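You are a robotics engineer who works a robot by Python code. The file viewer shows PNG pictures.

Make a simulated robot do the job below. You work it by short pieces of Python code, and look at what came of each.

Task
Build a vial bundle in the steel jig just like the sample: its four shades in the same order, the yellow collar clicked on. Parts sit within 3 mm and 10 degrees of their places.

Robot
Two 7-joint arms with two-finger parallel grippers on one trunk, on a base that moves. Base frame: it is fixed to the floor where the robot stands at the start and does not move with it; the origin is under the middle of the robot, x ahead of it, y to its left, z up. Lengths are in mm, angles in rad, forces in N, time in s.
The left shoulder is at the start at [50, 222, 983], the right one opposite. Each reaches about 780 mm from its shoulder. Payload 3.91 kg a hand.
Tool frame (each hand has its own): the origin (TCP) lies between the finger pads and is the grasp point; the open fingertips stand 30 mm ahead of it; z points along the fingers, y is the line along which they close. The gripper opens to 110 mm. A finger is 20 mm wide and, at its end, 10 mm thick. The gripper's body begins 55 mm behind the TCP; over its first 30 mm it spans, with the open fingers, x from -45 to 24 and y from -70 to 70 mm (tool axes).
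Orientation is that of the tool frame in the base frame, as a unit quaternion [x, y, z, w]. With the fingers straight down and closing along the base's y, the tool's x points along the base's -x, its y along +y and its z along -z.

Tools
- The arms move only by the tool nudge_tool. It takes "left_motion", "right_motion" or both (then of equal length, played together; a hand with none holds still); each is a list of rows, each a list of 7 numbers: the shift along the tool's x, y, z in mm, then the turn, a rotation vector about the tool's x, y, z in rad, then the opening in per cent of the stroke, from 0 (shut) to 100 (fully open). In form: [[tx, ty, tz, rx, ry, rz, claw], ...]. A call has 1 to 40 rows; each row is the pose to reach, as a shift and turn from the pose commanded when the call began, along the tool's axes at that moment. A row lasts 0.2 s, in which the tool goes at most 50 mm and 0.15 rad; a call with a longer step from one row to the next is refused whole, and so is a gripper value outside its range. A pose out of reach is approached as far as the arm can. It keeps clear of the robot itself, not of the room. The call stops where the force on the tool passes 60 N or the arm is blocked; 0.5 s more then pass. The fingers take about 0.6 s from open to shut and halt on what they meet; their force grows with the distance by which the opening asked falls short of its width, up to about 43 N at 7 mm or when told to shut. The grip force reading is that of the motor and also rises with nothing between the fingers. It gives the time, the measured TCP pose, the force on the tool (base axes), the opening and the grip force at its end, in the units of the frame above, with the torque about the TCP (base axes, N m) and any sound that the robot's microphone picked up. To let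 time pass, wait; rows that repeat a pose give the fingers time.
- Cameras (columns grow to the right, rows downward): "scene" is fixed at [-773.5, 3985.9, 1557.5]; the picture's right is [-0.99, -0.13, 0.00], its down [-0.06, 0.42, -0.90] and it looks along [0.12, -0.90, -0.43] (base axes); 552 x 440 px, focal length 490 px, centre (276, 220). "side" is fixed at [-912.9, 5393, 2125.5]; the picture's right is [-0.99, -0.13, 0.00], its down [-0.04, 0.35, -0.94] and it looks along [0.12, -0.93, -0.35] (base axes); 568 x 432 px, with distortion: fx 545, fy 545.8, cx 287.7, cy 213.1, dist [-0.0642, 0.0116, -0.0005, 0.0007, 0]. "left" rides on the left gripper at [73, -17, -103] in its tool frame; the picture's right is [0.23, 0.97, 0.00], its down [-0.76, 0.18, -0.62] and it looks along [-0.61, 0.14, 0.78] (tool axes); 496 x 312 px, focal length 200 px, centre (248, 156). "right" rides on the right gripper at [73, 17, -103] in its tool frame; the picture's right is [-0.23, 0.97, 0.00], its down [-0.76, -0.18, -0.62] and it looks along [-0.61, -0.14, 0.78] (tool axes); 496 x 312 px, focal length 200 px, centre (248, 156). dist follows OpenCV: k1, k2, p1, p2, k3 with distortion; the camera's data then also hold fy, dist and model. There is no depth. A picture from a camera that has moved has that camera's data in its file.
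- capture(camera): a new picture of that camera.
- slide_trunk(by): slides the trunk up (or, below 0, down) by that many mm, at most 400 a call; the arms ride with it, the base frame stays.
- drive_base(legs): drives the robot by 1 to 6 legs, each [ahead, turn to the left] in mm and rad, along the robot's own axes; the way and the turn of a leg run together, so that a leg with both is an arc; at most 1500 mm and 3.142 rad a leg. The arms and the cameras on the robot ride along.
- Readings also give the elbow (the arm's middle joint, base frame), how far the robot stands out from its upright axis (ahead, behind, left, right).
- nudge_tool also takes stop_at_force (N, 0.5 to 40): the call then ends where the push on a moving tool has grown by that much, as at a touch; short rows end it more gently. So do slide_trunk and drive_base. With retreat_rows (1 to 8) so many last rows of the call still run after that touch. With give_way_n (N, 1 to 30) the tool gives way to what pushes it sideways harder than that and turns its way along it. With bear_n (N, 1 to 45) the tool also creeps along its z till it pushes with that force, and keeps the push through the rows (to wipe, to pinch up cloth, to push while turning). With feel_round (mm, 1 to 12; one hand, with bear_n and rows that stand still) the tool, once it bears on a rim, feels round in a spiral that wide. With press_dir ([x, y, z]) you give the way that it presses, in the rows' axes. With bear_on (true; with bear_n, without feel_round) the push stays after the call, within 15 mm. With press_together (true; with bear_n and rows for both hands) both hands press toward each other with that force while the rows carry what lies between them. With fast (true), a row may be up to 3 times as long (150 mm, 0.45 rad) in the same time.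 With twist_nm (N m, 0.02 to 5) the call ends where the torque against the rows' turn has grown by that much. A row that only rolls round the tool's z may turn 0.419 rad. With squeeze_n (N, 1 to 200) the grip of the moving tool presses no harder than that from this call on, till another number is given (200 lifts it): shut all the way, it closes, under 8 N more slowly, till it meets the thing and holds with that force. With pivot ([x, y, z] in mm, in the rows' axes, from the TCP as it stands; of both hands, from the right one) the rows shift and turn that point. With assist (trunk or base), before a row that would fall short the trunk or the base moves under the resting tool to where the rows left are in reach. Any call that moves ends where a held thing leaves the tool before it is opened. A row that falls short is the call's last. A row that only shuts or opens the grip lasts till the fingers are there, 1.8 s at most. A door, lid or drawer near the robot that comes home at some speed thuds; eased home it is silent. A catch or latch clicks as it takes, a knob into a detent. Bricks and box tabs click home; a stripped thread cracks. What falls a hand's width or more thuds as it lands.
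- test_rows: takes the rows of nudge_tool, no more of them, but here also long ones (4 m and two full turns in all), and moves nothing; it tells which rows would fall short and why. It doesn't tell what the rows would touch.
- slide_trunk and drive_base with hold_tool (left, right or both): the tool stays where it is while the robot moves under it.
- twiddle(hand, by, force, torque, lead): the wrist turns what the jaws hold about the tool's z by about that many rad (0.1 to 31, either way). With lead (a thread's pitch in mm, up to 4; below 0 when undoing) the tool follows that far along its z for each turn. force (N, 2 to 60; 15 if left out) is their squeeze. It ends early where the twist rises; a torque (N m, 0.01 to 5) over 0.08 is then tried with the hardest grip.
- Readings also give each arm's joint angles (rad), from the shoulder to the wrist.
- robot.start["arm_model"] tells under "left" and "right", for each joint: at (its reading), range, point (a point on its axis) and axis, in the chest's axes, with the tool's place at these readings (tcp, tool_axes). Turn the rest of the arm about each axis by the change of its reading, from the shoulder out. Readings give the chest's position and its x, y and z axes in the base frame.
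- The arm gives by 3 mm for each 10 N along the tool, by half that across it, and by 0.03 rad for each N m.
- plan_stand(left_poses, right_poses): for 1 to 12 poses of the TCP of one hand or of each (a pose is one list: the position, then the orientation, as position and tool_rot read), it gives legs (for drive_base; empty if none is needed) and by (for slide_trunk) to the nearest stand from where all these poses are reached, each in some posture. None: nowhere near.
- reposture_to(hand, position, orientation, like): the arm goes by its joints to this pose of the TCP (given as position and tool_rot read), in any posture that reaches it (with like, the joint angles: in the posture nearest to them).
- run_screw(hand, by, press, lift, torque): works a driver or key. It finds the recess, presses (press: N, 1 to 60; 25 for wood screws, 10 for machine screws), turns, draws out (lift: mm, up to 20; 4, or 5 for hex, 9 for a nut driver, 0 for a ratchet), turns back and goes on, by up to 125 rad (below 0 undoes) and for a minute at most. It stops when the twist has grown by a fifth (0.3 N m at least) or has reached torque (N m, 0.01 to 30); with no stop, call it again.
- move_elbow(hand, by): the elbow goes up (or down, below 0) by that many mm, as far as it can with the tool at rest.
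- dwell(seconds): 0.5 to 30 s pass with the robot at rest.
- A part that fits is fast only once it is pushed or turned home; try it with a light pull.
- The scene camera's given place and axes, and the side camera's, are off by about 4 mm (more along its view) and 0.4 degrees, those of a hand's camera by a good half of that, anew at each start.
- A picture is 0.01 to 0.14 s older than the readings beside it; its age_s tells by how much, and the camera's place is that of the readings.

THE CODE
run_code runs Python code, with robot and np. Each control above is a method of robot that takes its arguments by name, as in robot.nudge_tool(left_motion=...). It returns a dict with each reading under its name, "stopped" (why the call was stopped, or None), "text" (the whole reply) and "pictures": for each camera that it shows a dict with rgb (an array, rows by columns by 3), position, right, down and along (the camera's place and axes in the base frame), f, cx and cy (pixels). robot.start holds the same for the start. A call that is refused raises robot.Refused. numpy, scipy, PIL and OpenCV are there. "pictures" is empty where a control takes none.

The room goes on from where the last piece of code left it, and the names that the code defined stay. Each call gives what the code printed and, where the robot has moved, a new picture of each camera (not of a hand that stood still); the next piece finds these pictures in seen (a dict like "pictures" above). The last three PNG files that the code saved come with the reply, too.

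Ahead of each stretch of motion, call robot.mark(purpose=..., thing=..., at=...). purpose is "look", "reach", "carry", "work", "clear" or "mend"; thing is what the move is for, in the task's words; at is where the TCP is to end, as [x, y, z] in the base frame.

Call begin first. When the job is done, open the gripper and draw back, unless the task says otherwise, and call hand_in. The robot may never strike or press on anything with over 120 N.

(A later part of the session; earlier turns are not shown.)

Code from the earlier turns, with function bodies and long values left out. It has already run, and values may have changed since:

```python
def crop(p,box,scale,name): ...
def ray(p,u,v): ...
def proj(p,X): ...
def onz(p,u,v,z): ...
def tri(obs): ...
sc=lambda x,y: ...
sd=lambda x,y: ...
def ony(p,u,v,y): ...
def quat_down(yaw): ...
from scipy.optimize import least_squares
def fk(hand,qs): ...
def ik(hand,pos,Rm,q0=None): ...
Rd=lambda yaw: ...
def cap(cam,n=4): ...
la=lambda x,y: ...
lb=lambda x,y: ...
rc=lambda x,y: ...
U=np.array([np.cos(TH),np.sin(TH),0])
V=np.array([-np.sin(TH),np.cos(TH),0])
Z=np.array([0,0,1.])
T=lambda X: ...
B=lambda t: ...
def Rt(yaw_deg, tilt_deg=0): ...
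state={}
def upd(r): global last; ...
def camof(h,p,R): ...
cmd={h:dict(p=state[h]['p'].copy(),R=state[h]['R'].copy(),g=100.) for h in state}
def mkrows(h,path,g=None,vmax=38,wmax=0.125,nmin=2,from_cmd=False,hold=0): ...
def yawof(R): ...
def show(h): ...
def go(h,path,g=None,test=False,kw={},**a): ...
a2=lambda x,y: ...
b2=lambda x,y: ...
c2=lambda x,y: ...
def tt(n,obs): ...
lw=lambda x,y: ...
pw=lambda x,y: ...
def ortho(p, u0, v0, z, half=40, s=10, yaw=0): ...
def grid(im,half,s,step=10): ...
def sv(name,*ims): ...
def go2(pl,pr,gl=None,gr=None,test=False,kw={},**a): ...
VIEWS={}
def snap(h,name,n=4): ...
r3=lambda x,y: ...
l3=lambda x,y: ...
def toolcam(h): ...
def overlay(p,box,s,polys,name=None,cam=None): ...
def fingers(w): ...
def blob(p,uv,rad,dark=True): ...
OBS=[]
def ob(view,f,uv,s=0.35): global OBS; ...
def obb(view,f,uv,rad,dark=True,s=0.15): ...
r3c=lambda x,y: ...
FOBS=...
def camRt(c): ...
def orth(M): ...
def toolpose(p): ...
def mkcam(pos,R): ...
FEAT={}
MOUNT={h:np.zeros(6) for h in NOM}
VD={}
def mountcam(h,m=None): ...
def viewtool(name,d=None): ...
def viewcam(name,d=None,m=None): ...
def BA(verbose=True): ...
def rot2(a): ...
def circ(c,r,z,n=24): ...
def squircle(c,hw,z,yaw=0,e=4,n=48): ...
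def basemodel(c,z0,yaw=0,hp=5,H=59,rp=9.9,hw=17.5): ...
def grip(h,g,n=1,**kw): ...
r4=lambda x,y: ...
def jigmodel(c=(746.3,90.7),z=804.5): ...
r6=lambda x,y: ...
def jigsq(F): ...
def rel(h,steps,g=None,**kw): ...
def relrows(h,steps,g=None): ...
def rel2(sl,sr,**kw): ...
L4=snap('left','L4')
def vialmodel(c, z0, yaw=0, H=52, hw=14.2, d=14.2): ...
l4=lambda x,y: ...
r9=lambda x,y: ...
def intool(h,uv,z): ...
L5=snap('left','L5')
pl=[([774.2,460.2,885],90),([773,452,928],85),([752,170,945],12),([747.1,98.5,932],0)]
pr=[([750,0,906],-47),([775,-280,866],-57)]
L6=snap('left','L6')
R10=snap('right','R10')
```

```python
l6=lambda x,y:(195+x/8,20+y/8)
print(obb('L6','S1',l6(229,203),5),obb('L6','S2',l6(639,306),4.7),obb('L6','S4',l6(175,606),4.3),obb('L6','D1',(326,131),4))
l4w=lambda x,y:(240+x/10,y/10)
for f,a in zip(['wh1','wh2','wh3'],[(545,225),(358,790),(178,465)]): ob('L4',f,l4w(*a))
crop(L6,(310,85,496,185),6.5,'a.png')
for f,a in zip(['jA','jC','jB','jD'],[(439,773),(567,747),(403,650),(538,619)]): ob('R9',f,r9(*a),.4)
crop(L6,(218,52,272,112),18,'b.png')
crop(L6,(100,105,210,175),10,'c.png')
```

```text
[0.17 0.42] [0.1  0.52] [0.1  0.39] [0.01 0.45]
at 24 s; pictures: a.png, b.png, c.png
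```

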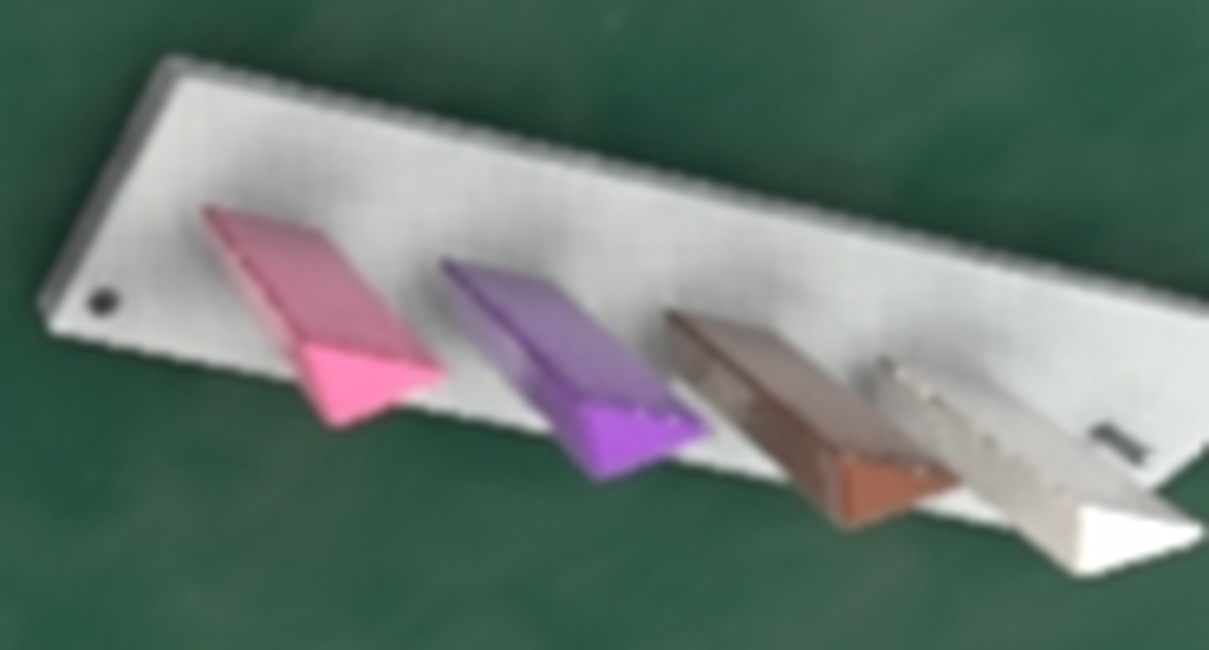

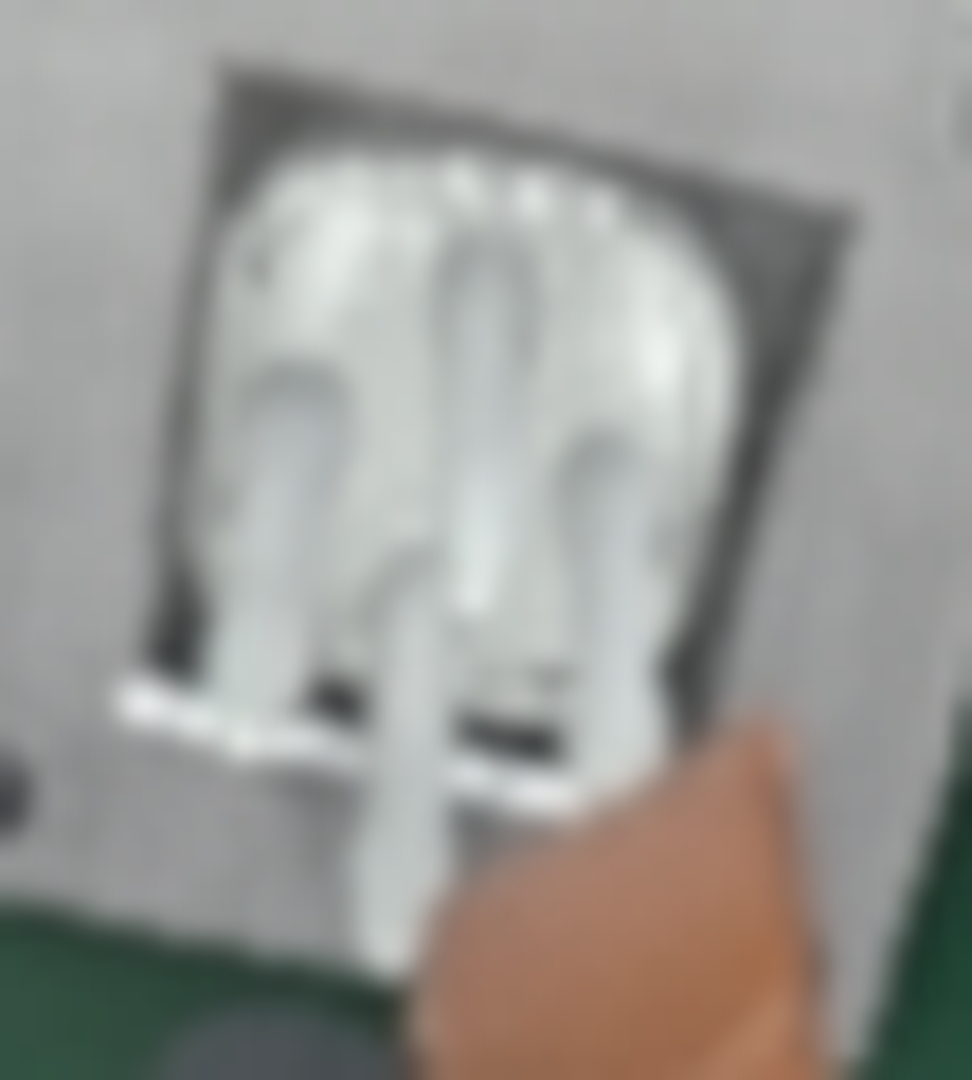

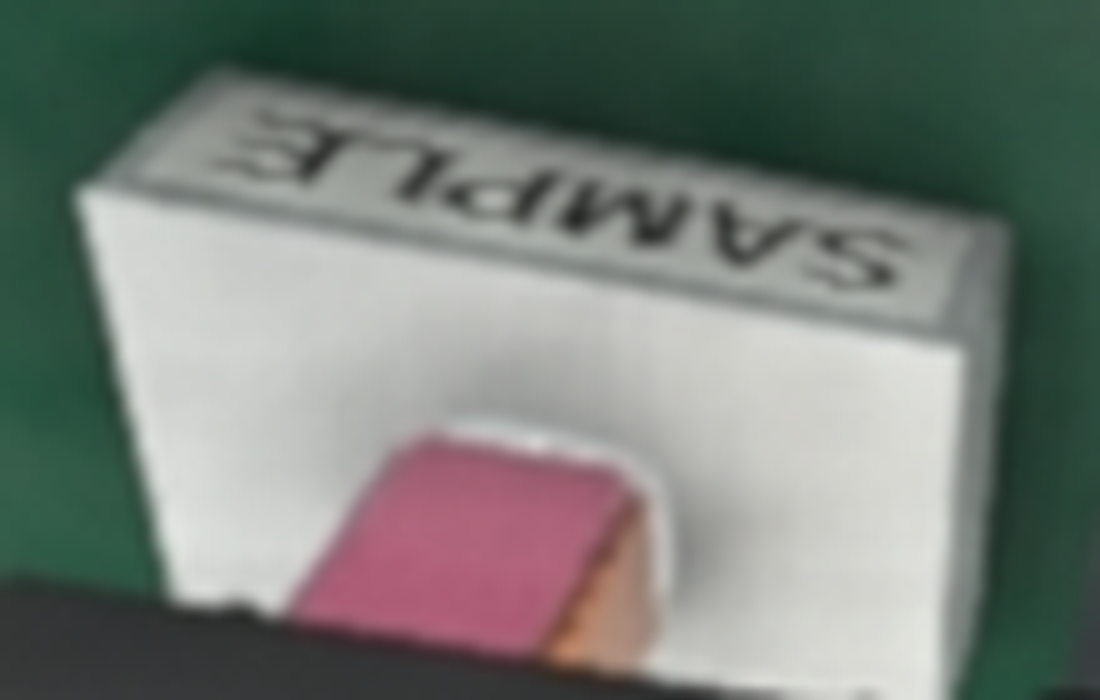

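```python
l6a=lambda x,y:(310+x/6.5,85+y/6.5)
l6b=lambda x,y:(218+x/18,52+y/18)
for f,a in zip(['pk1','pk2','pk3','pkf'],[(298,343),(447,378),(337,431),(203,206)]): ob('L6',f,l6a(*a),.45)
for f,a in zip(['pu1','pu2','pu3'],[(575,400),(714,432),(598,482)]): ob('L6',f,l6a(*a),.45)
for f,a in zip(['wh1','wh2','wh3'],[(1078,504),(1208,532),(1079,577)]): ob('L6',f,l6a(*a),.45)
for f,a in zip(['jB','jA','jC'],[(472,612),(245,764),(390,982)]): ob('L6',f,l6b(*a),.4)
ob('L6','kn1',(100+77/10,105+190/10));ob('L2','kn1',a2(168,40));ob('L6','kn2',(100+965/10,105+346/10));ob('L2','kn2',a2(1042,213))
FEAT['jD']=np.array([746.8,100.1,855])
def pinsq(F):
    S=np.array([F[f] for f in('jA','jB','jD','jC')]);c=S.mean(0)
    d=[rot2(90*k)@(S[k,:2]-c[:2]) for k in range(4)]
    return np.r_[((np.array(d)-np.mean(d,0))/.1).ravel(),(S[:,2]-c[2])/.1]
EXTRA=[jigsq,pinsq]
import inspect
def BA(verbose=True,sp=0.8,sr=1.8):
    cnt={}
    for o in OBS:cnt.setdefault(o[1],[]).append(o)
    fs=[f for f in cnt if len(cnt[f])>1 or f in FEAT];vs=sorted({o[0] for o in OBS})
    for f in fs:
        if f not in FEAT: FEAT[f]=T(tri([(viewcam(o[0]),*o[2]) for o in cnt[f]])[0])
    x0=np.r_[MOUNT['left'],MOUNT['right'],np.concatenate([VD.get(v,np.zeros(6)) for v in vs]),np.concatenate([FEAT[f] for f in fs]),0,0]
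    byv={v:[o for o in OBS if o[0]==v and o[1] in fs] for v in vs}
    pre={v:(np.array([fs.index(o[1]) for o in byv[v]],int),np.array([o[2] for o in byv[v]]),np.array([o[3] for o in byv[v]])[:,None]) for v in vs if byv[v]}
    BM=np.array([U,V,Z]);k0=12+6*len(vs)
    def unpack(x):
        m=dict(left=x[:6],right=x[6:12]);d={v:x[12+6*i:18+6*i] for i,v in enumerate(vs)}
        return m,d,{f:x[k0+3*i:k0+3*i+3] for i,f in enumerate(fs)}
    def res(x):
        m,d,F=unpack(x);r=[];XB=x[k0:-2].reshape(-1,3)@BM
        for v,(ix,uv,s) in pre.items(): r.append(((proj(viewcam(v,d[v],m[VIEWS[v]['hand']]),XB[ix])-uv)/s).ravel())
        for h in m: r+=[m[h][:3]/1.8,m[h][3:]/3.5]
        for v in vs:
            k=2.5 if v[1:]=='0' else 1
            r+=[d[v][:3]/sp/k,d[v][3:]/sr/k]
        mc={h:mkcam(*mountcam(h,m[h])) for h in m}
        for h,w,sg,xx,uv in FOBS: r.append((proj(mc[h],[xx,sg*(w/2+x[-1]),30+x[-2]])-uv)/.5)
        r.append([x[-1]/.6,x[-2]/1.])
        zs=np.array([F[f][2] for f in('S1','S2','S3','S4')]);r.append((zs-zs.mean())/.1)
        zs=np.array([F[f][2] for f in F if f[:2] in('pk','pu','or','wh') and f[2] in'123']);r.append((zs-zs.mean())/.2)
        for e in EXTRA: r.append(e(F))
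        return np.concatenate(r)
    s=least_squares(res,x0,loss='soft_l1',f_scale=1.5,max_nfev=30)
    m,d,F=unpack(s.x);MOUNT.update(m);VD.update(d);FEAT.update(F)
    if verbose:
        C=np.sqrt(np.diag(np.linalg.pinv(s.jac.T@s.jac)))
        print('cost',s.cost,len(s.fun)-len(s.x),'finger',s.x[-2:]);print('mount',m,C[:12])
        for v in vs:print(v,T(d[v][:3]),d[v][3:])
        for f in fs:print(f,F[f],[ (o[0],*np.round(proj(viewcam(o[0]),B(F[f]))-o[2],1).tolist()) for o in cnt[f]] if verbose>1 else '')
BA(2)
tp,tR=viewtool('L6');print('tool',T(tp),yawof(tR),T(tR[:,2]))
print('pin D in tool',tR.T@(B(FEAT['jD'])-tp))
for z in (14,15,16,17): print(z,[intool('left',l6(*a),z) for a in [(567,790),(475,1066),(364,903)]])
for z in (66,68,70): print(z,[intool('left',l6b(*a),z) for a in [(778,705),(422,905)]])
print('peg',T(onz(viewcam('L6'),*l6a(1103,433),793)),T(onz(viewcam('L6'),*l6a(1140,453),805)))
```

```text
cost 56.33341625277606 162 finger [0.91 1.06]
mount {'left': array([ 0.07, -1.31, -1.07,  1.06,  0.87, -1.37]), 'right': array([-1.57,  2.36, -1.89,  2.28, -1.99,  1.04])} [0.56 0.38 1.13 2.07 2.22 1.72 0.59 0.43 1.17 2.19 2.5  1.85]
L0 [-0.5  -0.15 -0.55] [ 1.18  1.42 -1.08]
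L1 [ 0.28  0.22 -0.03] [-0.41 -0.95  0.42]
L2 [-0.41 -0.55  0.1 ] [0.78 1.09 0.06]
L3 [ 0.69 -0.29  0.28] [ 0.04 -0.08  0.23]
L4 [-0.64  0.1  -0.49] [-0.06 -0.06  0.33]
L6 [-0.05  0.35  0.15] [-0.45  0.17 -0.35]
R0 [-0.12 -0.44  0.32] [-1.2   0.29 -0.65]
R1 [0.4  0.08 0.07] [-0.35 -0.45 -0.01]
R3 [-0.59 -0.05 -0.48] [0.17 0.81 0.36]
R4 [ 0.19 -0.34 -0.18] [-0.13  0.11 -0.19]
R6 [0.24 0.78 0.1 ] [ 0.3  -0.42 -0.26]
R9 [-0.06 -0.2   0.48] [-0.14 -0.04 -0.43]
S1 [719.45  63.26 805.61] [('L1', 0.0, 0.1), ('R1', 0.0, 0.1), ('R6', 0.0, -0.0), ('R9', 0.0, 0.0), ('L6', 0.0, -0.0)]
S2 [718.97 117.4  805.6 ] [('L1', -0.1, 0.2), ('R1', 0.0, 0.0), ('L2', -0.0, -0.1), ('R6', -0.0, -0.0), ('R9', 0.0, -0.1), ('L6', -0.0, 0.1)]
S3 [773.11 117.89 805.63] [('L1', 0.3, -0.4), ('R1', 0.0, -0.3), ('L2', 0.0, 0.0), ('R6', 0.0, 0.1), ('R9', 0.0, 0.1)]
S4 [773.6   63.8  805.61] [('L1', 0.1, -0.3), ('R1', 0.0, 0.2), ('L2', -0.0, 0.0), ('R3', 0.0, 0.0), ('R4', -0.0, 0.0), ('R9', -0.0, 0.0), ('L6', -0.1, 0.0)]
D1 [795.01 219.61 791.05] [('L1', 0.1, 0.1), ('R1', -0.0, 0.1), ('L2', 0.1, -0.1), ('L6', -0.1, -0.0)]
K1 [905.31  37.06 815.84] [('L1', -0.1, 0.1), ('R3', -0.0, -0.1)]
pk1 [768.5  225.78 844.47] [('L1', -0.6, -0.9), ('L2', -0.1, 0.0), ('L6', 0.4, 0.3)]
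pk2 [768.2  254.41 844.5 ] [('L1', 0.2, 0.5), ('L2', -0.1, 0.1), ('L6', 0.0, -0.4)]
pk3 [783.03 241.96 844.51] [('L1', 0.0, -0.3), ('L2', 0.2, 0.5), ('L6', -0.2, -0.5)]
pu1 [767.64 281.08 844.45] [('L1', -0.9, -0.6), ('L2', -0.2, 0.0), ('L6', 0.7, 0.3)]
pu2 [767.6  309.8  844.48] [('L1', 0.1, 0.9), ('L2', -0.3, -0.2), ('L6', 0.3, -0.0)]
pu3 [782.2  296.67 844.5 ] [('L1', -0.1, -0.1), ('L2', 0.0, 0.4), ('L6', -0.0, -0.5)]
or1 [766.29 446.55 844.47] [('L3', 0.5, -0.4), ('L1', 1.3, -0.0), ('L4', -0.4, 0.2)]
or2 [765.46 476.19 844.5 ] [('L3', -0.1, 0.1), ('L1', 0.3, 0.1), ('L4', 0.1, -0.2)]
or3 [780.19 461.14 844.53] [('L3', -0.8, 0.3), ('L1', -0.2, -0.6), ('L4', 0.4, -0.2)]
wh1 [766.2  391.53 844.33] [('L3', 0.0, -0.1), ('L2', 0.7, -0.1), ('L4', -0.2, -0.2), ('L6', 1.1, 0.3)]
wh2 [766.27 419.97 844.46] [('L3', -0.2, -0.1), ('L2', 0.1, 0.3), ('L4', 0.4, 0.2), ('L6', -0.6, 0.2)]
wh3 [781.08 406.02 844.64] [('L3', 0.1, 0.2), ('L2', -0.6, -0.0), ('L4', 0.0, 0.1), ('L6', -0.5, -0.3)]
orf [766.57 447.21 793.25] [('L3', -0.1, -0.1), ('L2', 0.5, -0.5), ('L1', -0.4, 0.1), ('L4', -0.1, 0.0)]
pkf [768.62 227.81 793.08] [('L1', -0.2, 0.1), ('L2', -0.1, -0.0), ('R1', -0.0, -0.4), ('L6', 0.2, 0.3)]
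rc1 [801.9  490.25 792.79] [('L3', 0.2, 0.1), ('L2', -0.2, 0.2)]
rc2 [741.13 491.67 787.85] [('L3', 0.0, 0.1), ('L1', -0.3, -0.0)]
tA [711.75 -59.73 836.2 ] [('R3', 0.1, 0.0), ('L1', 0.0, 0.7), ('L0', 0.1, -0.0), ('R4', -0.1, -0.0)]
tC [722.23 -50.18 835.11] [('R3', 0.0, -0.0), ('L1', -0.2, -0.3), ('L0', -0.1, -0.1), ('R4', 0.1, 0.0)]
sc1 [898.3   11.97 874.48] [('R3', -0.0, 0.1), ('L2', 0.1, -0.1)]
sc2 [856.94  11.42 875.43] [('R3', 0.0, -0.1), ('L2', -0.1, 0.1)]
sdo [877.34   1.41 874.23] [('R3', -0.0, 0.1), ('L2', 0.1, -0.1)]
kc [918.24  47.3  811.25] [('R3', -0.0, -0.1), ('L1', -0.3, 0.3)]
tc [ 583.64 -460.64  780.47] [('R1', 0.1, -0.0), ('R0', -0.1, 0.0)]
tB [701.13 -48.82 838.01] [('R4', 0.1, 0.0), ('R3', -0.1, -0.0)]
jA [747.3   79.56 855.19] [('R9', -0.1, -0.1), ('L6', -0.3, -0.1)]
jC [757.2   89.61 855.19] [('R9', 0.1, -0.3), ('L6', 0.1, 0.0)]
jB [737.19  89.47 855.18] [('R9', -0.1, 0.1), ('L6', 0.1, 0.1)]
jD [747.1   99.56 855.18] [('R9', 0.1, 0.2)]
kn1 [838.59 -63.94 812.87] [('L6', 0.1, -0.0), ('L2', -0.1, 0.0)]
kn2 [836.61  46.11 812.2 ] [('L6', 0.0, -0.0), ('L2', -0.0, 0.0)]
tool [748.74  97.34 930.08] 0.244554263136488 [ 0. -0. -1.]
pin D in tool [ 2.    2.31 74.89]
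14 [array([15.32,  6.9 , 14.  ]), array([-14.05,   6.67,  14.  ]), array([ 0.92, -7.02, 14.  ])]
15 [array([14.82,  7.12, 15.  ]), array([-14.79,   6.89,  15.  ]), array([ 0.3 , -6.92, 15.  ])]
16 [array([14.33,  7.34, 16.  ]), array([-15.53,   7.1 ,  16.  ]), array([-0.32, -6.82, 16.  ])]
17 [array([13.84,  7.55, 17.  ]), array([-16.28,   7.32,  17.  ]), array([-0.93, -6.72, 17.  ])]
66 [array([14.12,  6.82, 66.  ]), array([ 0.35, -7.64, 66.  ])]
68 [array([13.42,  7.12, 68.  ]), array([-0.51, -7.51, 68.  ])]
70 [array([12.72,  7.42, 70.  ]), array([-1.37, -7.38, 70.  ])]
peg [772.07 459.89 793.  ] [769.79 454.08 805.  ]
at 24 s; pictures: none, as the robot has not moved
```

```python
robot.mark(purpose="carry",thing="orange vial onto its pin",at=list(map(float,B([746.6,98.3,889]))))
st=[[-1.6,.8,-1.5]]+[[-2.1,1.0,-z] for z in (3.5,5.5,7.5,9.5,11.5,13.5,16,19,23,27,31,35,38.5,41)]
rel('left',st,stop_at_force=3)
L7=snap('left','L7')
crop(L7,(195,30,315,170),8,'a.png')
```

```text
left t 27.5 stopped None | pos [746.56 100.18 890.  ] yaw 0.30 zaxis [    4.    -1. -1000.] w 15.5 ff 12.7 F [0.44 1.12 0.4 ] Tq [-0.01  0.04 -0.01] q [ 1.97  0.28 -1.85  1.36 -1.17  1.5  -2.13]
    left joints allow a turn about the tool's z of: [0.873, -5.411]
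at 28 s; pictures: scene, left, side, a.png
```

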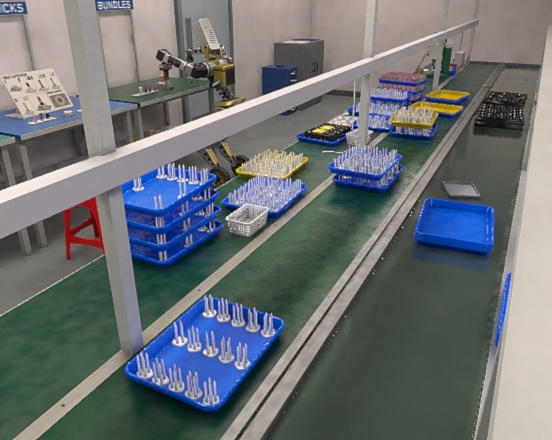

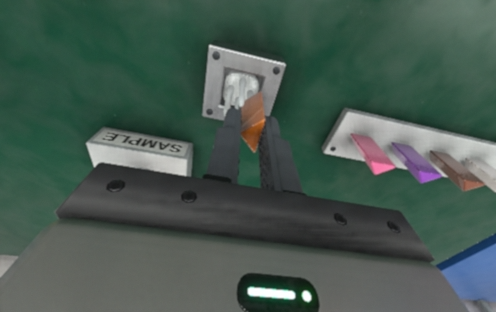

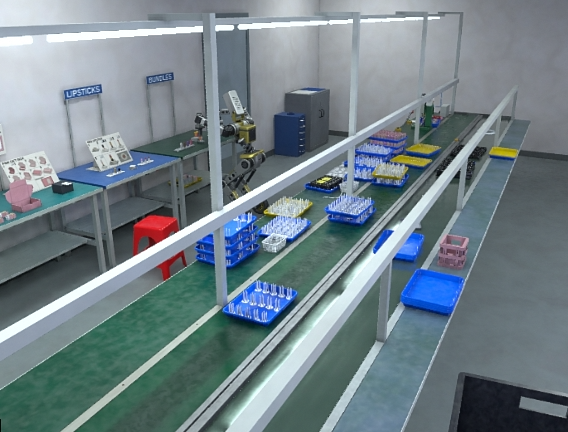

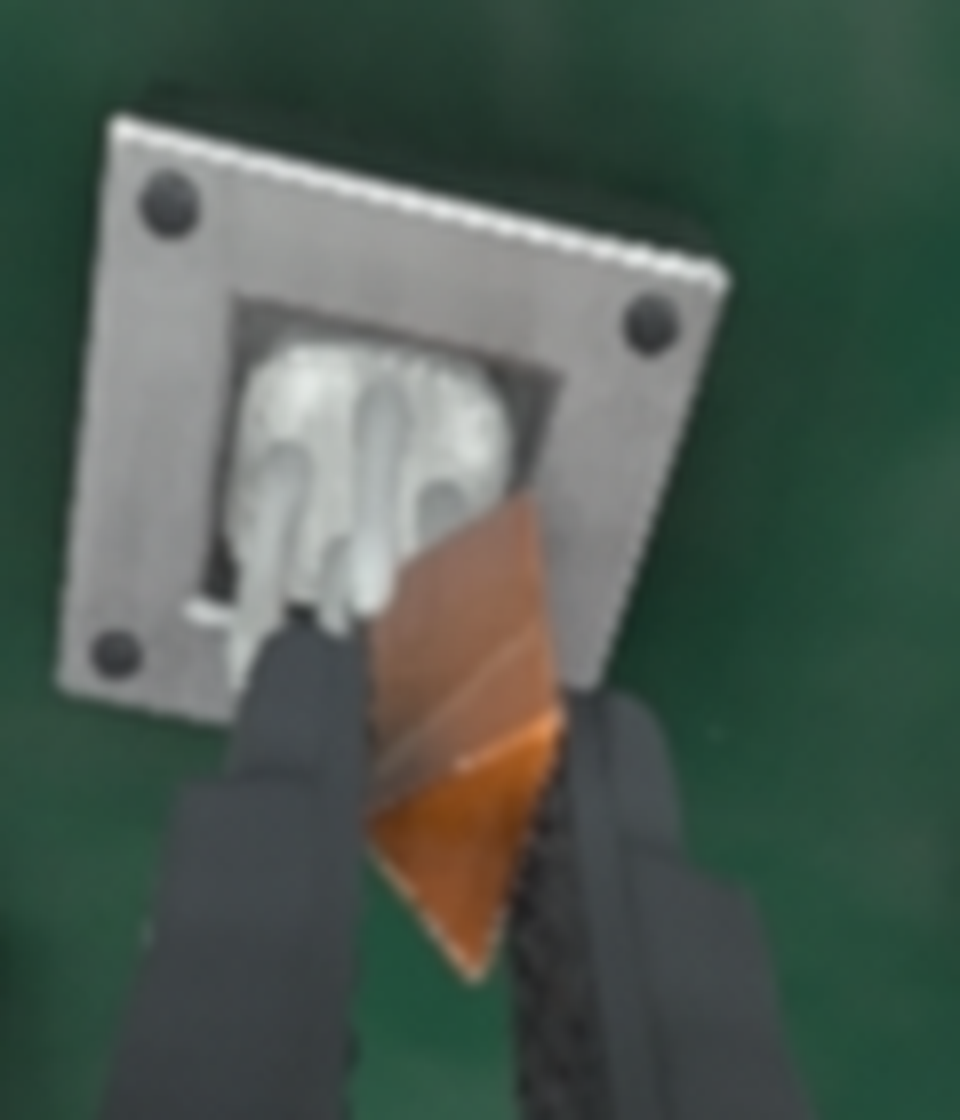

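```python
def pnp(name,pts,verbose=True):
    """refit only this view's pose from known features; pts: {feature: uv}"""
    for f,uv in pts.items():
        if len(uv)==3: obb(name,f,uv[:2],uv[2])
        else: ob(name,f,uv,.4)
    os_=[o for o in OBS if o[0]==name and o[1] in FEAT]
    X=np.array([B(FEAT[o[1]]) for o in os_]);uv=np.array([o[2] for o in os_]);sg=np.array([o[3] for o in os_])[:,None]
    s=least_squares(lambda d:np.r_[((proj(viewcam(name,d),X)-uv)/sg).ravel(),d[:3]/.9,d[3:]/1.8],np.zeros(6))
    VD[name]=s.x;tp,tR=viewtool(name)
    if verbose: print(name,'tool',T(tp),'yaw %.2f'%yawof(tR),'z',np.round(T(tR[:,2])*1000),'corr',T(s.x[:3]),s.x[3:],'res',np.round(proj(viewcam(name),X)-uv,1).ravel())
    return tp,tR
def autoscrews(name,fs):
    c=viewcam(name);o={}
    for f in fs:
        uv=proj(c,B(FEAT[f]));z=(B(FEAT[f])-c['position'])@c['along']
        o[f]=(*uv,(3.1 if f[0]=='S' else 2.2)*200/z+2.0)
    return o
tp,tR=pnp('L7',autoscrews('L7',['S1','S2','S4','D1']))
print('pin D in tool',tR.T@(B(FEAT['jD'])-tp))
robot.mark(purpose="clear",thing="orange vial",at=list(map(float,state['left']['p'])))
rel('left',[[0,0,0,0,22]]*2)
L8=snap('left','L8')
crop(L8,(195,30,315,170),8,'a.png')
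```

```text
L7 tool [747.26  99.87 890.38] yaw 0.28 z [    5.    -2. -1000.] corr [ 0.11 -0.22  0.53] [-0.85 -0.05 -0.15] res [ 0.1 -0.1  0.  -0.  -0.1  0.1 -0.  -0. ]
pin D in tool [ 0.34 -0.23 35.2 ]
left t 28.3 stopped None | pos [746.53 100.27 889.9 ] yaw 0.30 zaxis [    4.    -1. -1000.] w 24.4 ff 0.0 F [-0.86  0.32  0.1 ] Tq [-0.02 -0.02  0.02] q [ 1.97  0.28 -1.85  1.36 -1.17  1.5  -2.13]
    left joints allow a turn about the tool's z of: [0.873, -5.411]
at 28 s; pictures: scene, left, side, a.png
```

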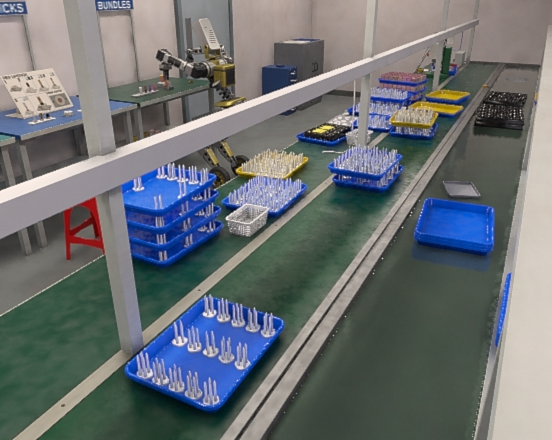

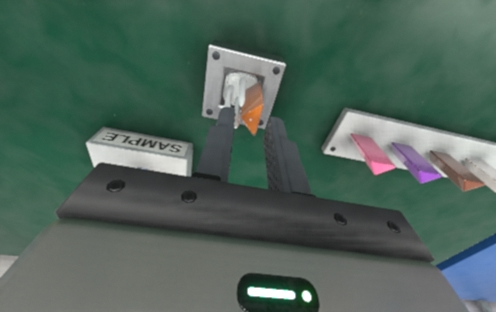

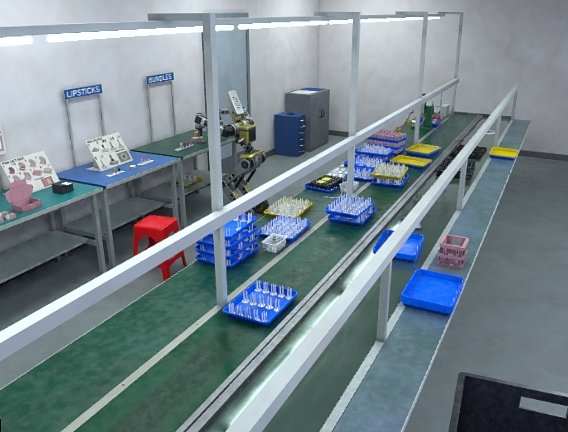

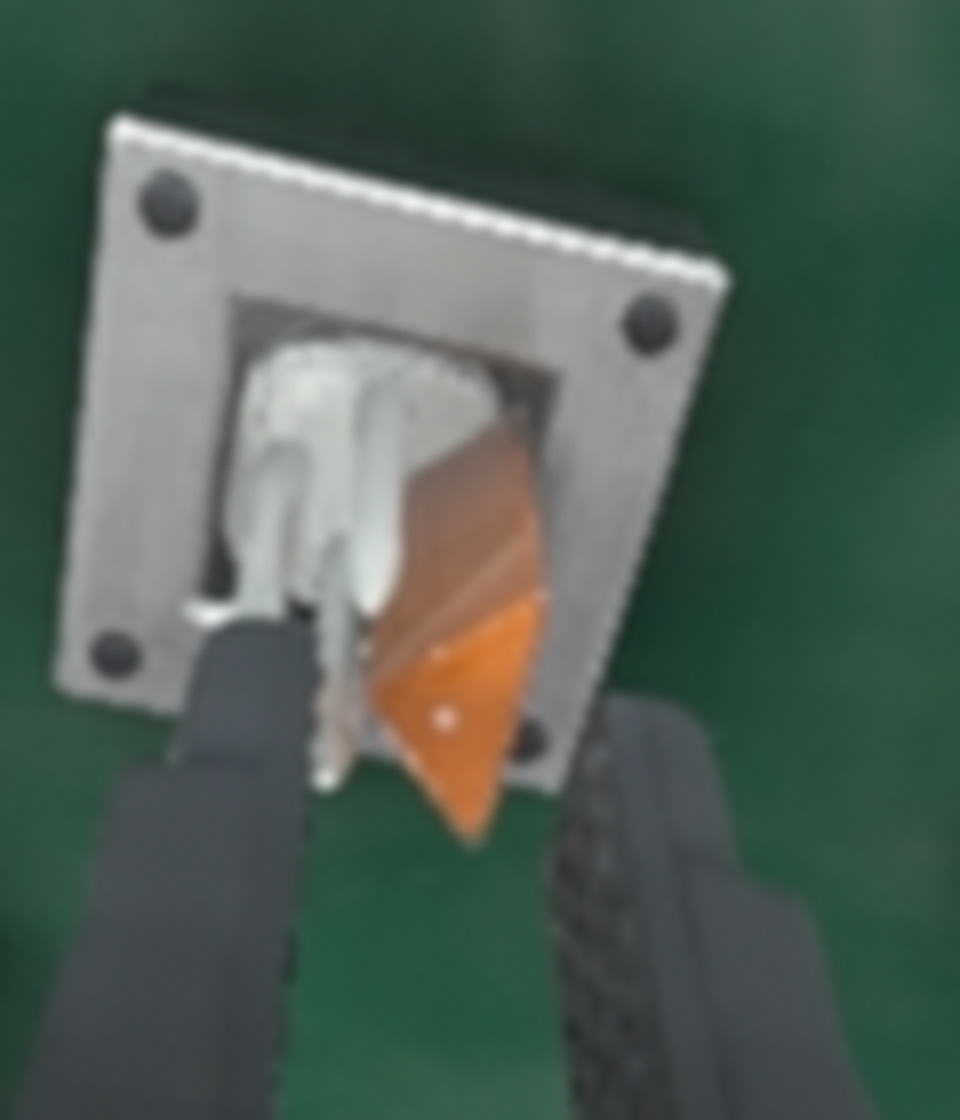

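```python
tp,tR=pnp('L8',autoscrews('L8',['S1','S2','S4','D1']))
c=viewcam('L8');l8=lambda x,y:(195+x/8,30+y/8)
PC=np.mean([FEAT[f] for f in('jA','jB','jC','jD')],0);print('pin centre',PC)
for z in (853,854,855):
    print(z,[T(onz(c,*l8(*a),z))[:2]-PC[:2] for a in [(548,592),(472,855),(364,690)]],'dot',T(onz(c,*l8(445,718),z+.7))[:2]-PC[:2])
print('tips',[T(onz(c,*l8(*a),855.2))[:2]-PC[:2] for a in [(368,612),(324,788)]])
for z in (801,803):print('foot',z,[T(onz(c,*l8(*a),z))[:2]-PC[:2] for a in [(515,410),(403,480)]])
sv('a.png',grid(ortho(c,PC[0],PC[1],854,25,16),25,16,5),grid(ortho(viewcam('L2'),877.2,-8.7,873.5,25,16),25,16,5))
c=viewcam('L2')
print('sample',[T(onz(c,*a2(*a)[1:],874))[:2] for a in [(440,575),(363,626),(535,656),(450,637)]])
c=viewcam('L6');print('sample foot',[[T(onz(c,100+a[0]/10,105+a[1]/10,z))[:2] for a in [(420,434),(625,470),(643,492)]] for z in(818,821)])
```

```text
L8 tool [747.26  99.93 890.27] yaw 0.31 z [    5.    -2. -1000.] corr [ 0.12 -0.21  0.52] [-0.7   0.    0.24] res [ 0.1 -0.  -0.  -0.  -0.1  0.1  0.  -0. ]
pin centre [747.2   89.55 855.19]
853 [array([-15.01,  16.97]), array([14.89, 17.47]), array([-1.08,  2.46])] dot [-0.36 10.74]
854 [array([-15.42,  16.79]), array([14.26, 17.29]), array([-1.6 ,  2.38])] dot [-0.88 10.61]
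855 [array([-15.84,  16.61]), array([13.63, 17.1 ]), array([-2.11,  2.3 ])] dot [-1.41 10.47]
tips [array([-10.1 ,   0.96]), array([9.31, 0.7 ])]
foot 801 [array([-14.36,  16.13]), array([-3.02,  5.13])]
foot 803 [array([-14.98,  15.88]), array([-3.76,  4.99])]
sample [array([867.78,  -8.29]), array([877.49, -18.01]), array([877.36,   1.49]), array([876.78,  -8.13])]
sample foot [[array([863.96, -23.06]), array([863.77,   3.54]), array([867.13,   5.84])], [array([861.32, -21.65]), array([861.14,   4.58]), array([864.45,   6.85])]]
at 28 s; pictures: a.png
```

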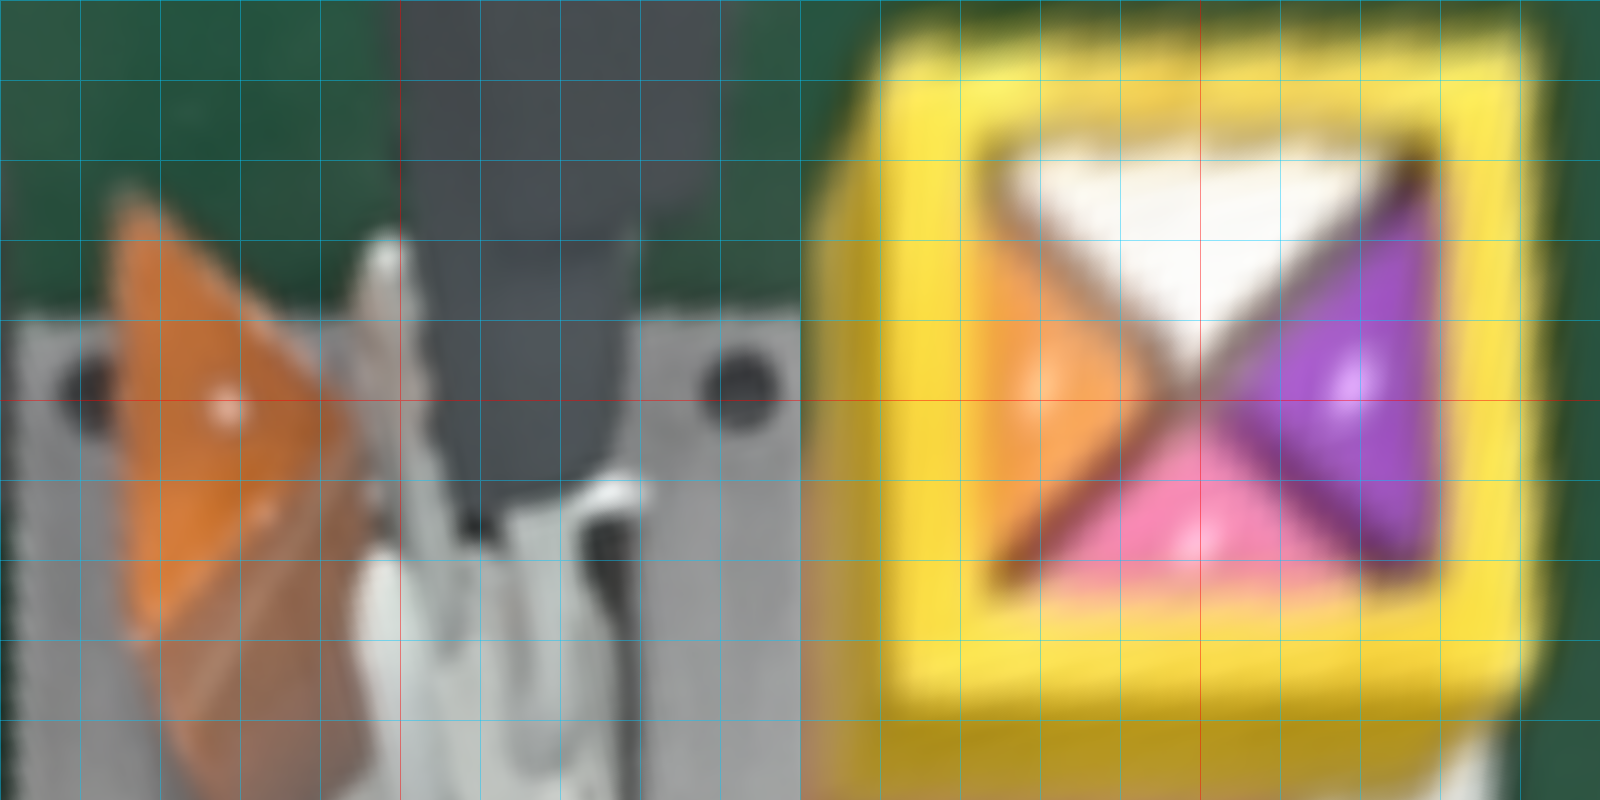

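```python
robot.mark(purpose="reach",thing="pink vial",at=list(map(float,B([776.3,240.5,861]))))
go('left',[([748,106,901],6),([774,228,897],82),([776.3,240.5,882],90),([776.3,240.5,861],90)],g=28,wmax=0.135)
L9=snap('left','L9')
def heldmodel(x=0,y=0,zt=16,H=51.5):
    t=lambda hw,y1,y2,z:[[x+hw,y+y1,z],[x-hw,y+y1,z],[x,y+y2,z]]
    return [(t(14.8,7.2,-7.3,zt),(0,255,255)),(t(13.7,6.9,-7.3,zt+H),(255,0,0))]
overlay(L9,(200,70,310,170),9,heldmodel(),'a.png',mkcam(*mountcam('left')));
```

```text
left t 31.7 stopped None | pos [775.6  240.26 861.  ] yaw 89.73 zaxis [   -3.     2. -1000.] w 30.6 ff 0.1 F [0.25 0.2  0.4 ] Tq [-0.    0.01  0.  ] q [ 2.03  0.55 -2.09  1.39 -1.14  1.41 -0.88]
    left joints allow a turn about the tool's z of: [2.094, -4.014]
at 32 s; pictures: scene, left, side, a.png
```

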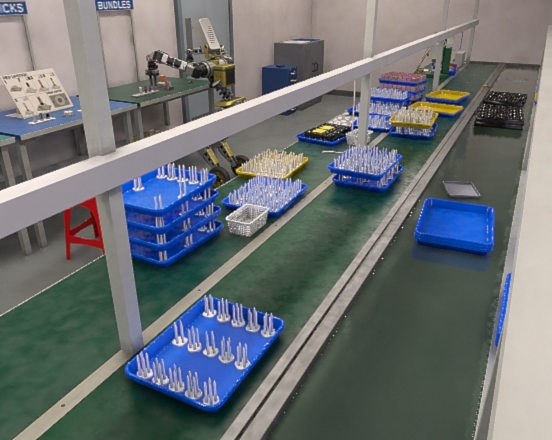

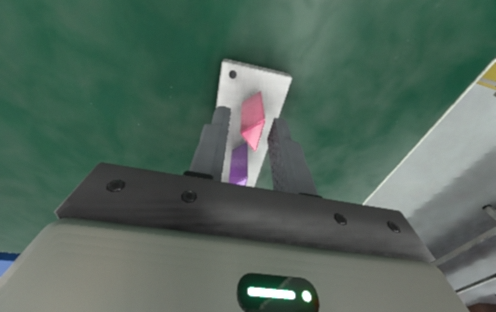

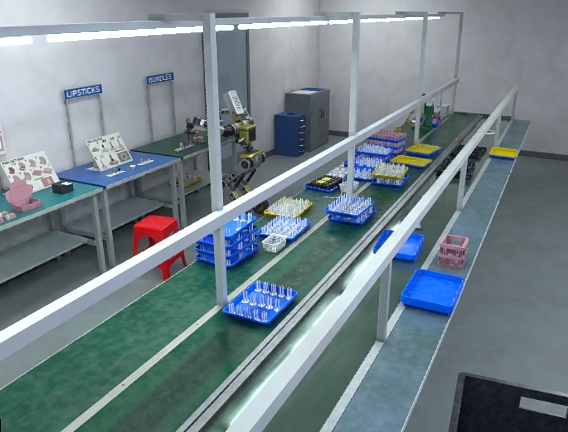

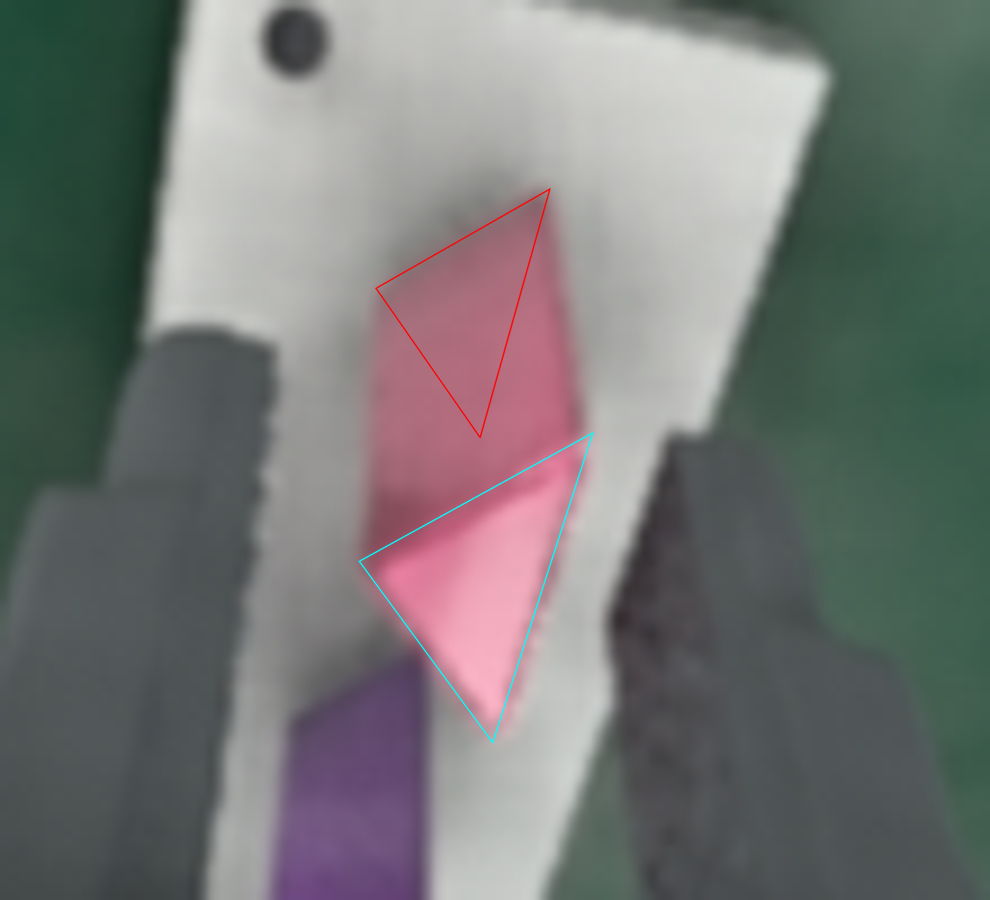

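```python
robot.mark(purpose="reach",thing="pink vial",at=list(map(float,state['left']['p'])))
grip('left',0,squeeze_n=15)
assert 13<state['left']['w']<18
robot.mark(purpose="carry",thing="pink vial to the front pin",at=list(map(float,B([738.2,90.4,932]))))
go('left',[([776.3,240.5,884],90),([770,215,925],90),([745,115,940],90),([738.2,90.4,932],90)],from_cmd=True,vmax=30)
L10=snap('left','L10')
tp,tR=viewtool('L10')
PIN=lambda PC,k:np.array([*(PC[:2]+rot2(90*k)@[9.85,0]),855.2])  # k=0 back(+u),1 left(+v),2 front,3 right
PC=np.array([746.9,90.4,855.2])
overlay(viewcam('L10'),(195,25,315,165),8,[([B(PIN(PC,k))],(0,0,255)) for k in range(4)]+jigmodel()[3:]+[([tp+tR@np.array(q) for q in P_],col) for P_,col in heldmodel()],'a.png');
```

```text
left t 33.2 stopped None | pos [776.63 239.47 863.2 ] yaw 89.73 zaxis [   -3.     2. -1000.] w 15.3 ff 11.8 F [-0.77  0.36 -0.2 ] Tq [-0.04 -0.01  0.01] q [ 2.03  0.55 -2.08  1.39 -1.13  1.41 -0.88]
    left joints allow a turn about the tool's z of: [2.094, -4.014]
left t 35.3 stopped None | pos [736.94  90.93 932.9 ] yaw 89.73 zaxis [   -3.     2. -1000.] w 15.3 ff 12.8 F [-0.38  0.18  0.3 ] Tq [ 0.02  0.01 -0.02] q [ 2.14  0.22 -1.97  1.32 -0.97  1.49 -0.62]
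    left joints allow a turn about the tool's z of: [2.443, -3.84]
at 35 s; pictures: scene, left, side, a.png
```

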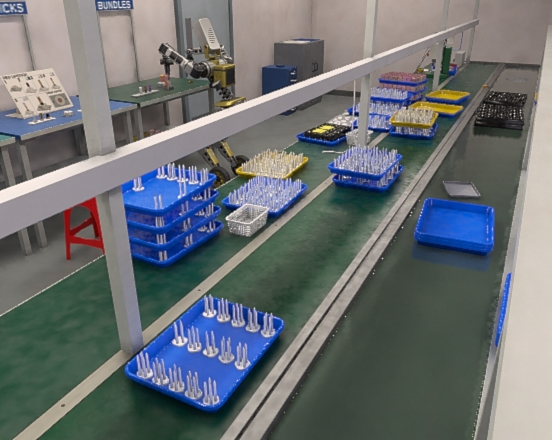

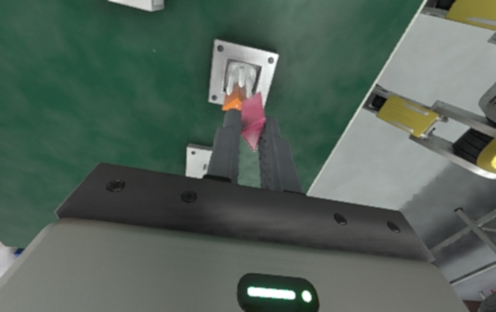

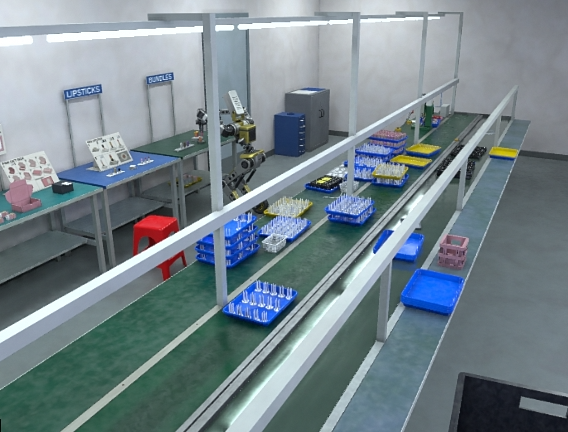

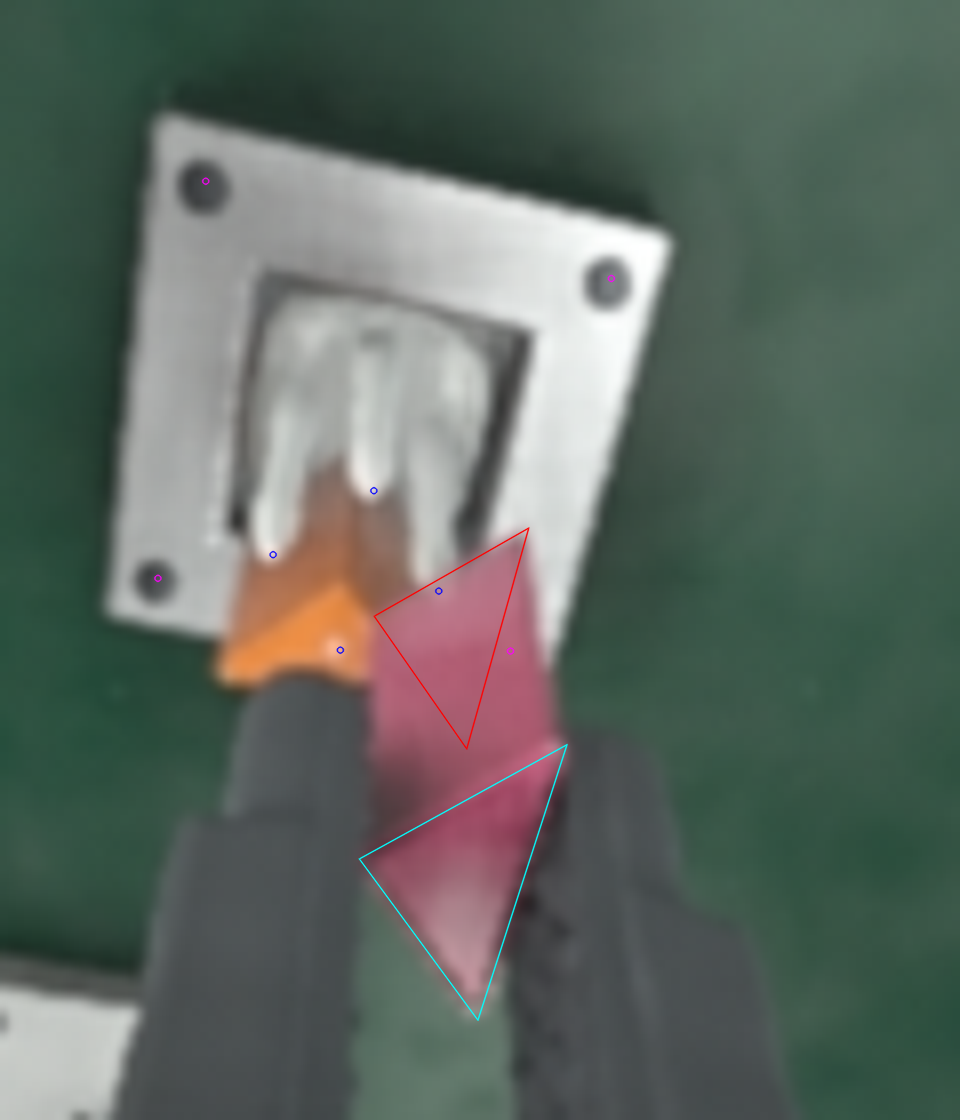

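```python
tp,tR=pnp('L10',autoscrews('L10',['S1','S3','S4']))
c=viewcam('L10');l10=lambda x,y:(195+x/8,25+y/8)
print('tips',[T(onz(c,*l10(*a),z))[:2]-PC[:2] for a,z in [((371,500),855.2),((270,564),855.2),((335,650),854.6)]])
print('orange',[T(onz(c,*l10(*a),854))[:2]-PC[:2] for a in [(343,580),(212,675)]])
pin=tR.T@(B(PIN(PC,2))-tp);print('pin in tool',pin)
HOLE=np.array([-.1,1.0])
print('shift',T(tR@np.r_[pin[:2]-HOLE,0]))
crop(L10,(215,55,275,125),15,'a.png')
```

```text
L10 tool [736.96  90.13 932.65] yaw 89.67 z [   -3.     2. -1000.] corr [-0.35 -0.86  0.5 ] [-0.13  0.13  0.55] res [-0.  -0.   0.1  0.2 -0.  -0.1]
tips [array([-0.27, -9.44]), array([9.66, 0.53]), array([0.22, 9.62])]
orange [array([0.95, 1.02]), array([14.29, 16.49])]
pin in tool [-0.14 -0.3  77.45]
shift [ 1.3   0.03 -0.  ]
at 35 s; pictures: a.png
```

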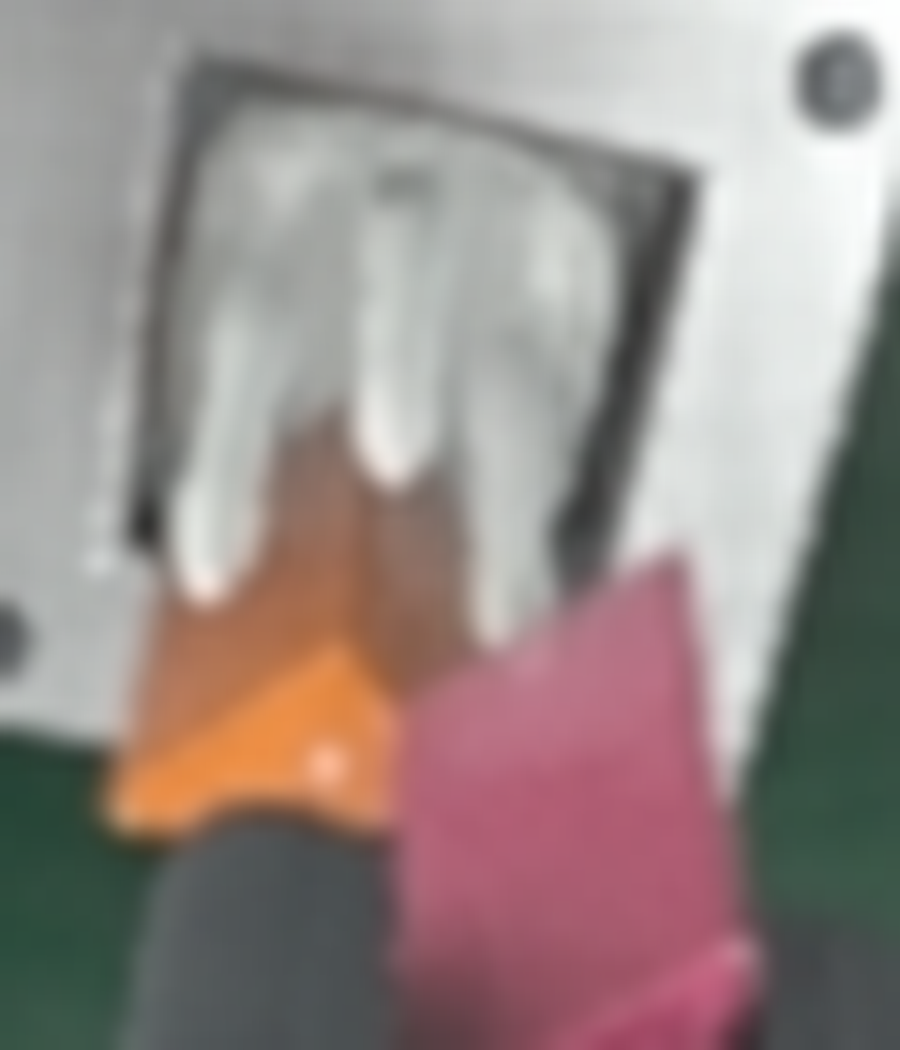

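```python
def thread(du,dv,dyaw,depth):
    zs=[3,6.5,9,11,13,15,17.5,21,25,29.5,34,38,41,43];zs=np.array(zs)+(depth-43);zs[0]=min(3,zs[1]/2)
    st=[[du*.75,dv*.75,-zs[0],dyaw*.75]]+[[du,dv,-z,dyaw] for z in zs[1:]]
    return rel('left',st,stop_at_force=3)
robot.mark(purpose="carry",thing="pink vial onto its pin",at=list(map(float,B([738.2,90.4,889.5]))))
thread(1.2,.3,.3,43)
L11=snap('left','L11')
tp,tR=pnp('L11',autoscrews('L11',['S1','S3','S4']))
print('pin in tool',tR.T@(B(PIN(PC,2))-tp))
overlay(L11,(195,30,315,170),8,heldmodel(),'a.png',mkcam(*mountcam('left')));
```

```text
left t 36.9 stopped stopped in row 6 (left hand): the force on the tool changed by as much as was asked; the commanded pose now lies on the row's line, as far along as the tool got | pos [738.48  90.22 923.  ] yaw 90.21 zaxis [   -3.    -0. -1000.] w 15.3 ff 13.4 F [0.05 0.44 0.8 ] Tq [ 0.03 -0.02 -0.02] q [ 2.12  0.22 -1.98  1.33 -0.98  1.47 -0.61]
    left joints allow a turn about the tool's z of: [2.443, -3.84]
    stopped in row 6 (left hand): the force on the tool changed by as much as was asked; the commanded pose now lies on the row's line, as far along as the tool got
L11 tool [738.52  90.17 923.98] yaw 90.20 z [   -3.     1. -1000.] corr [ 0.11 -0.22  1.2 ] [ 0.05 -0.34  0.76] res [ 0.  -0.1  0.   0.1 -0.  -0.1]
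pin in tool [-0.2   1.3  68.79]
at 37 s; pictures: scene, left, side, a.png
```

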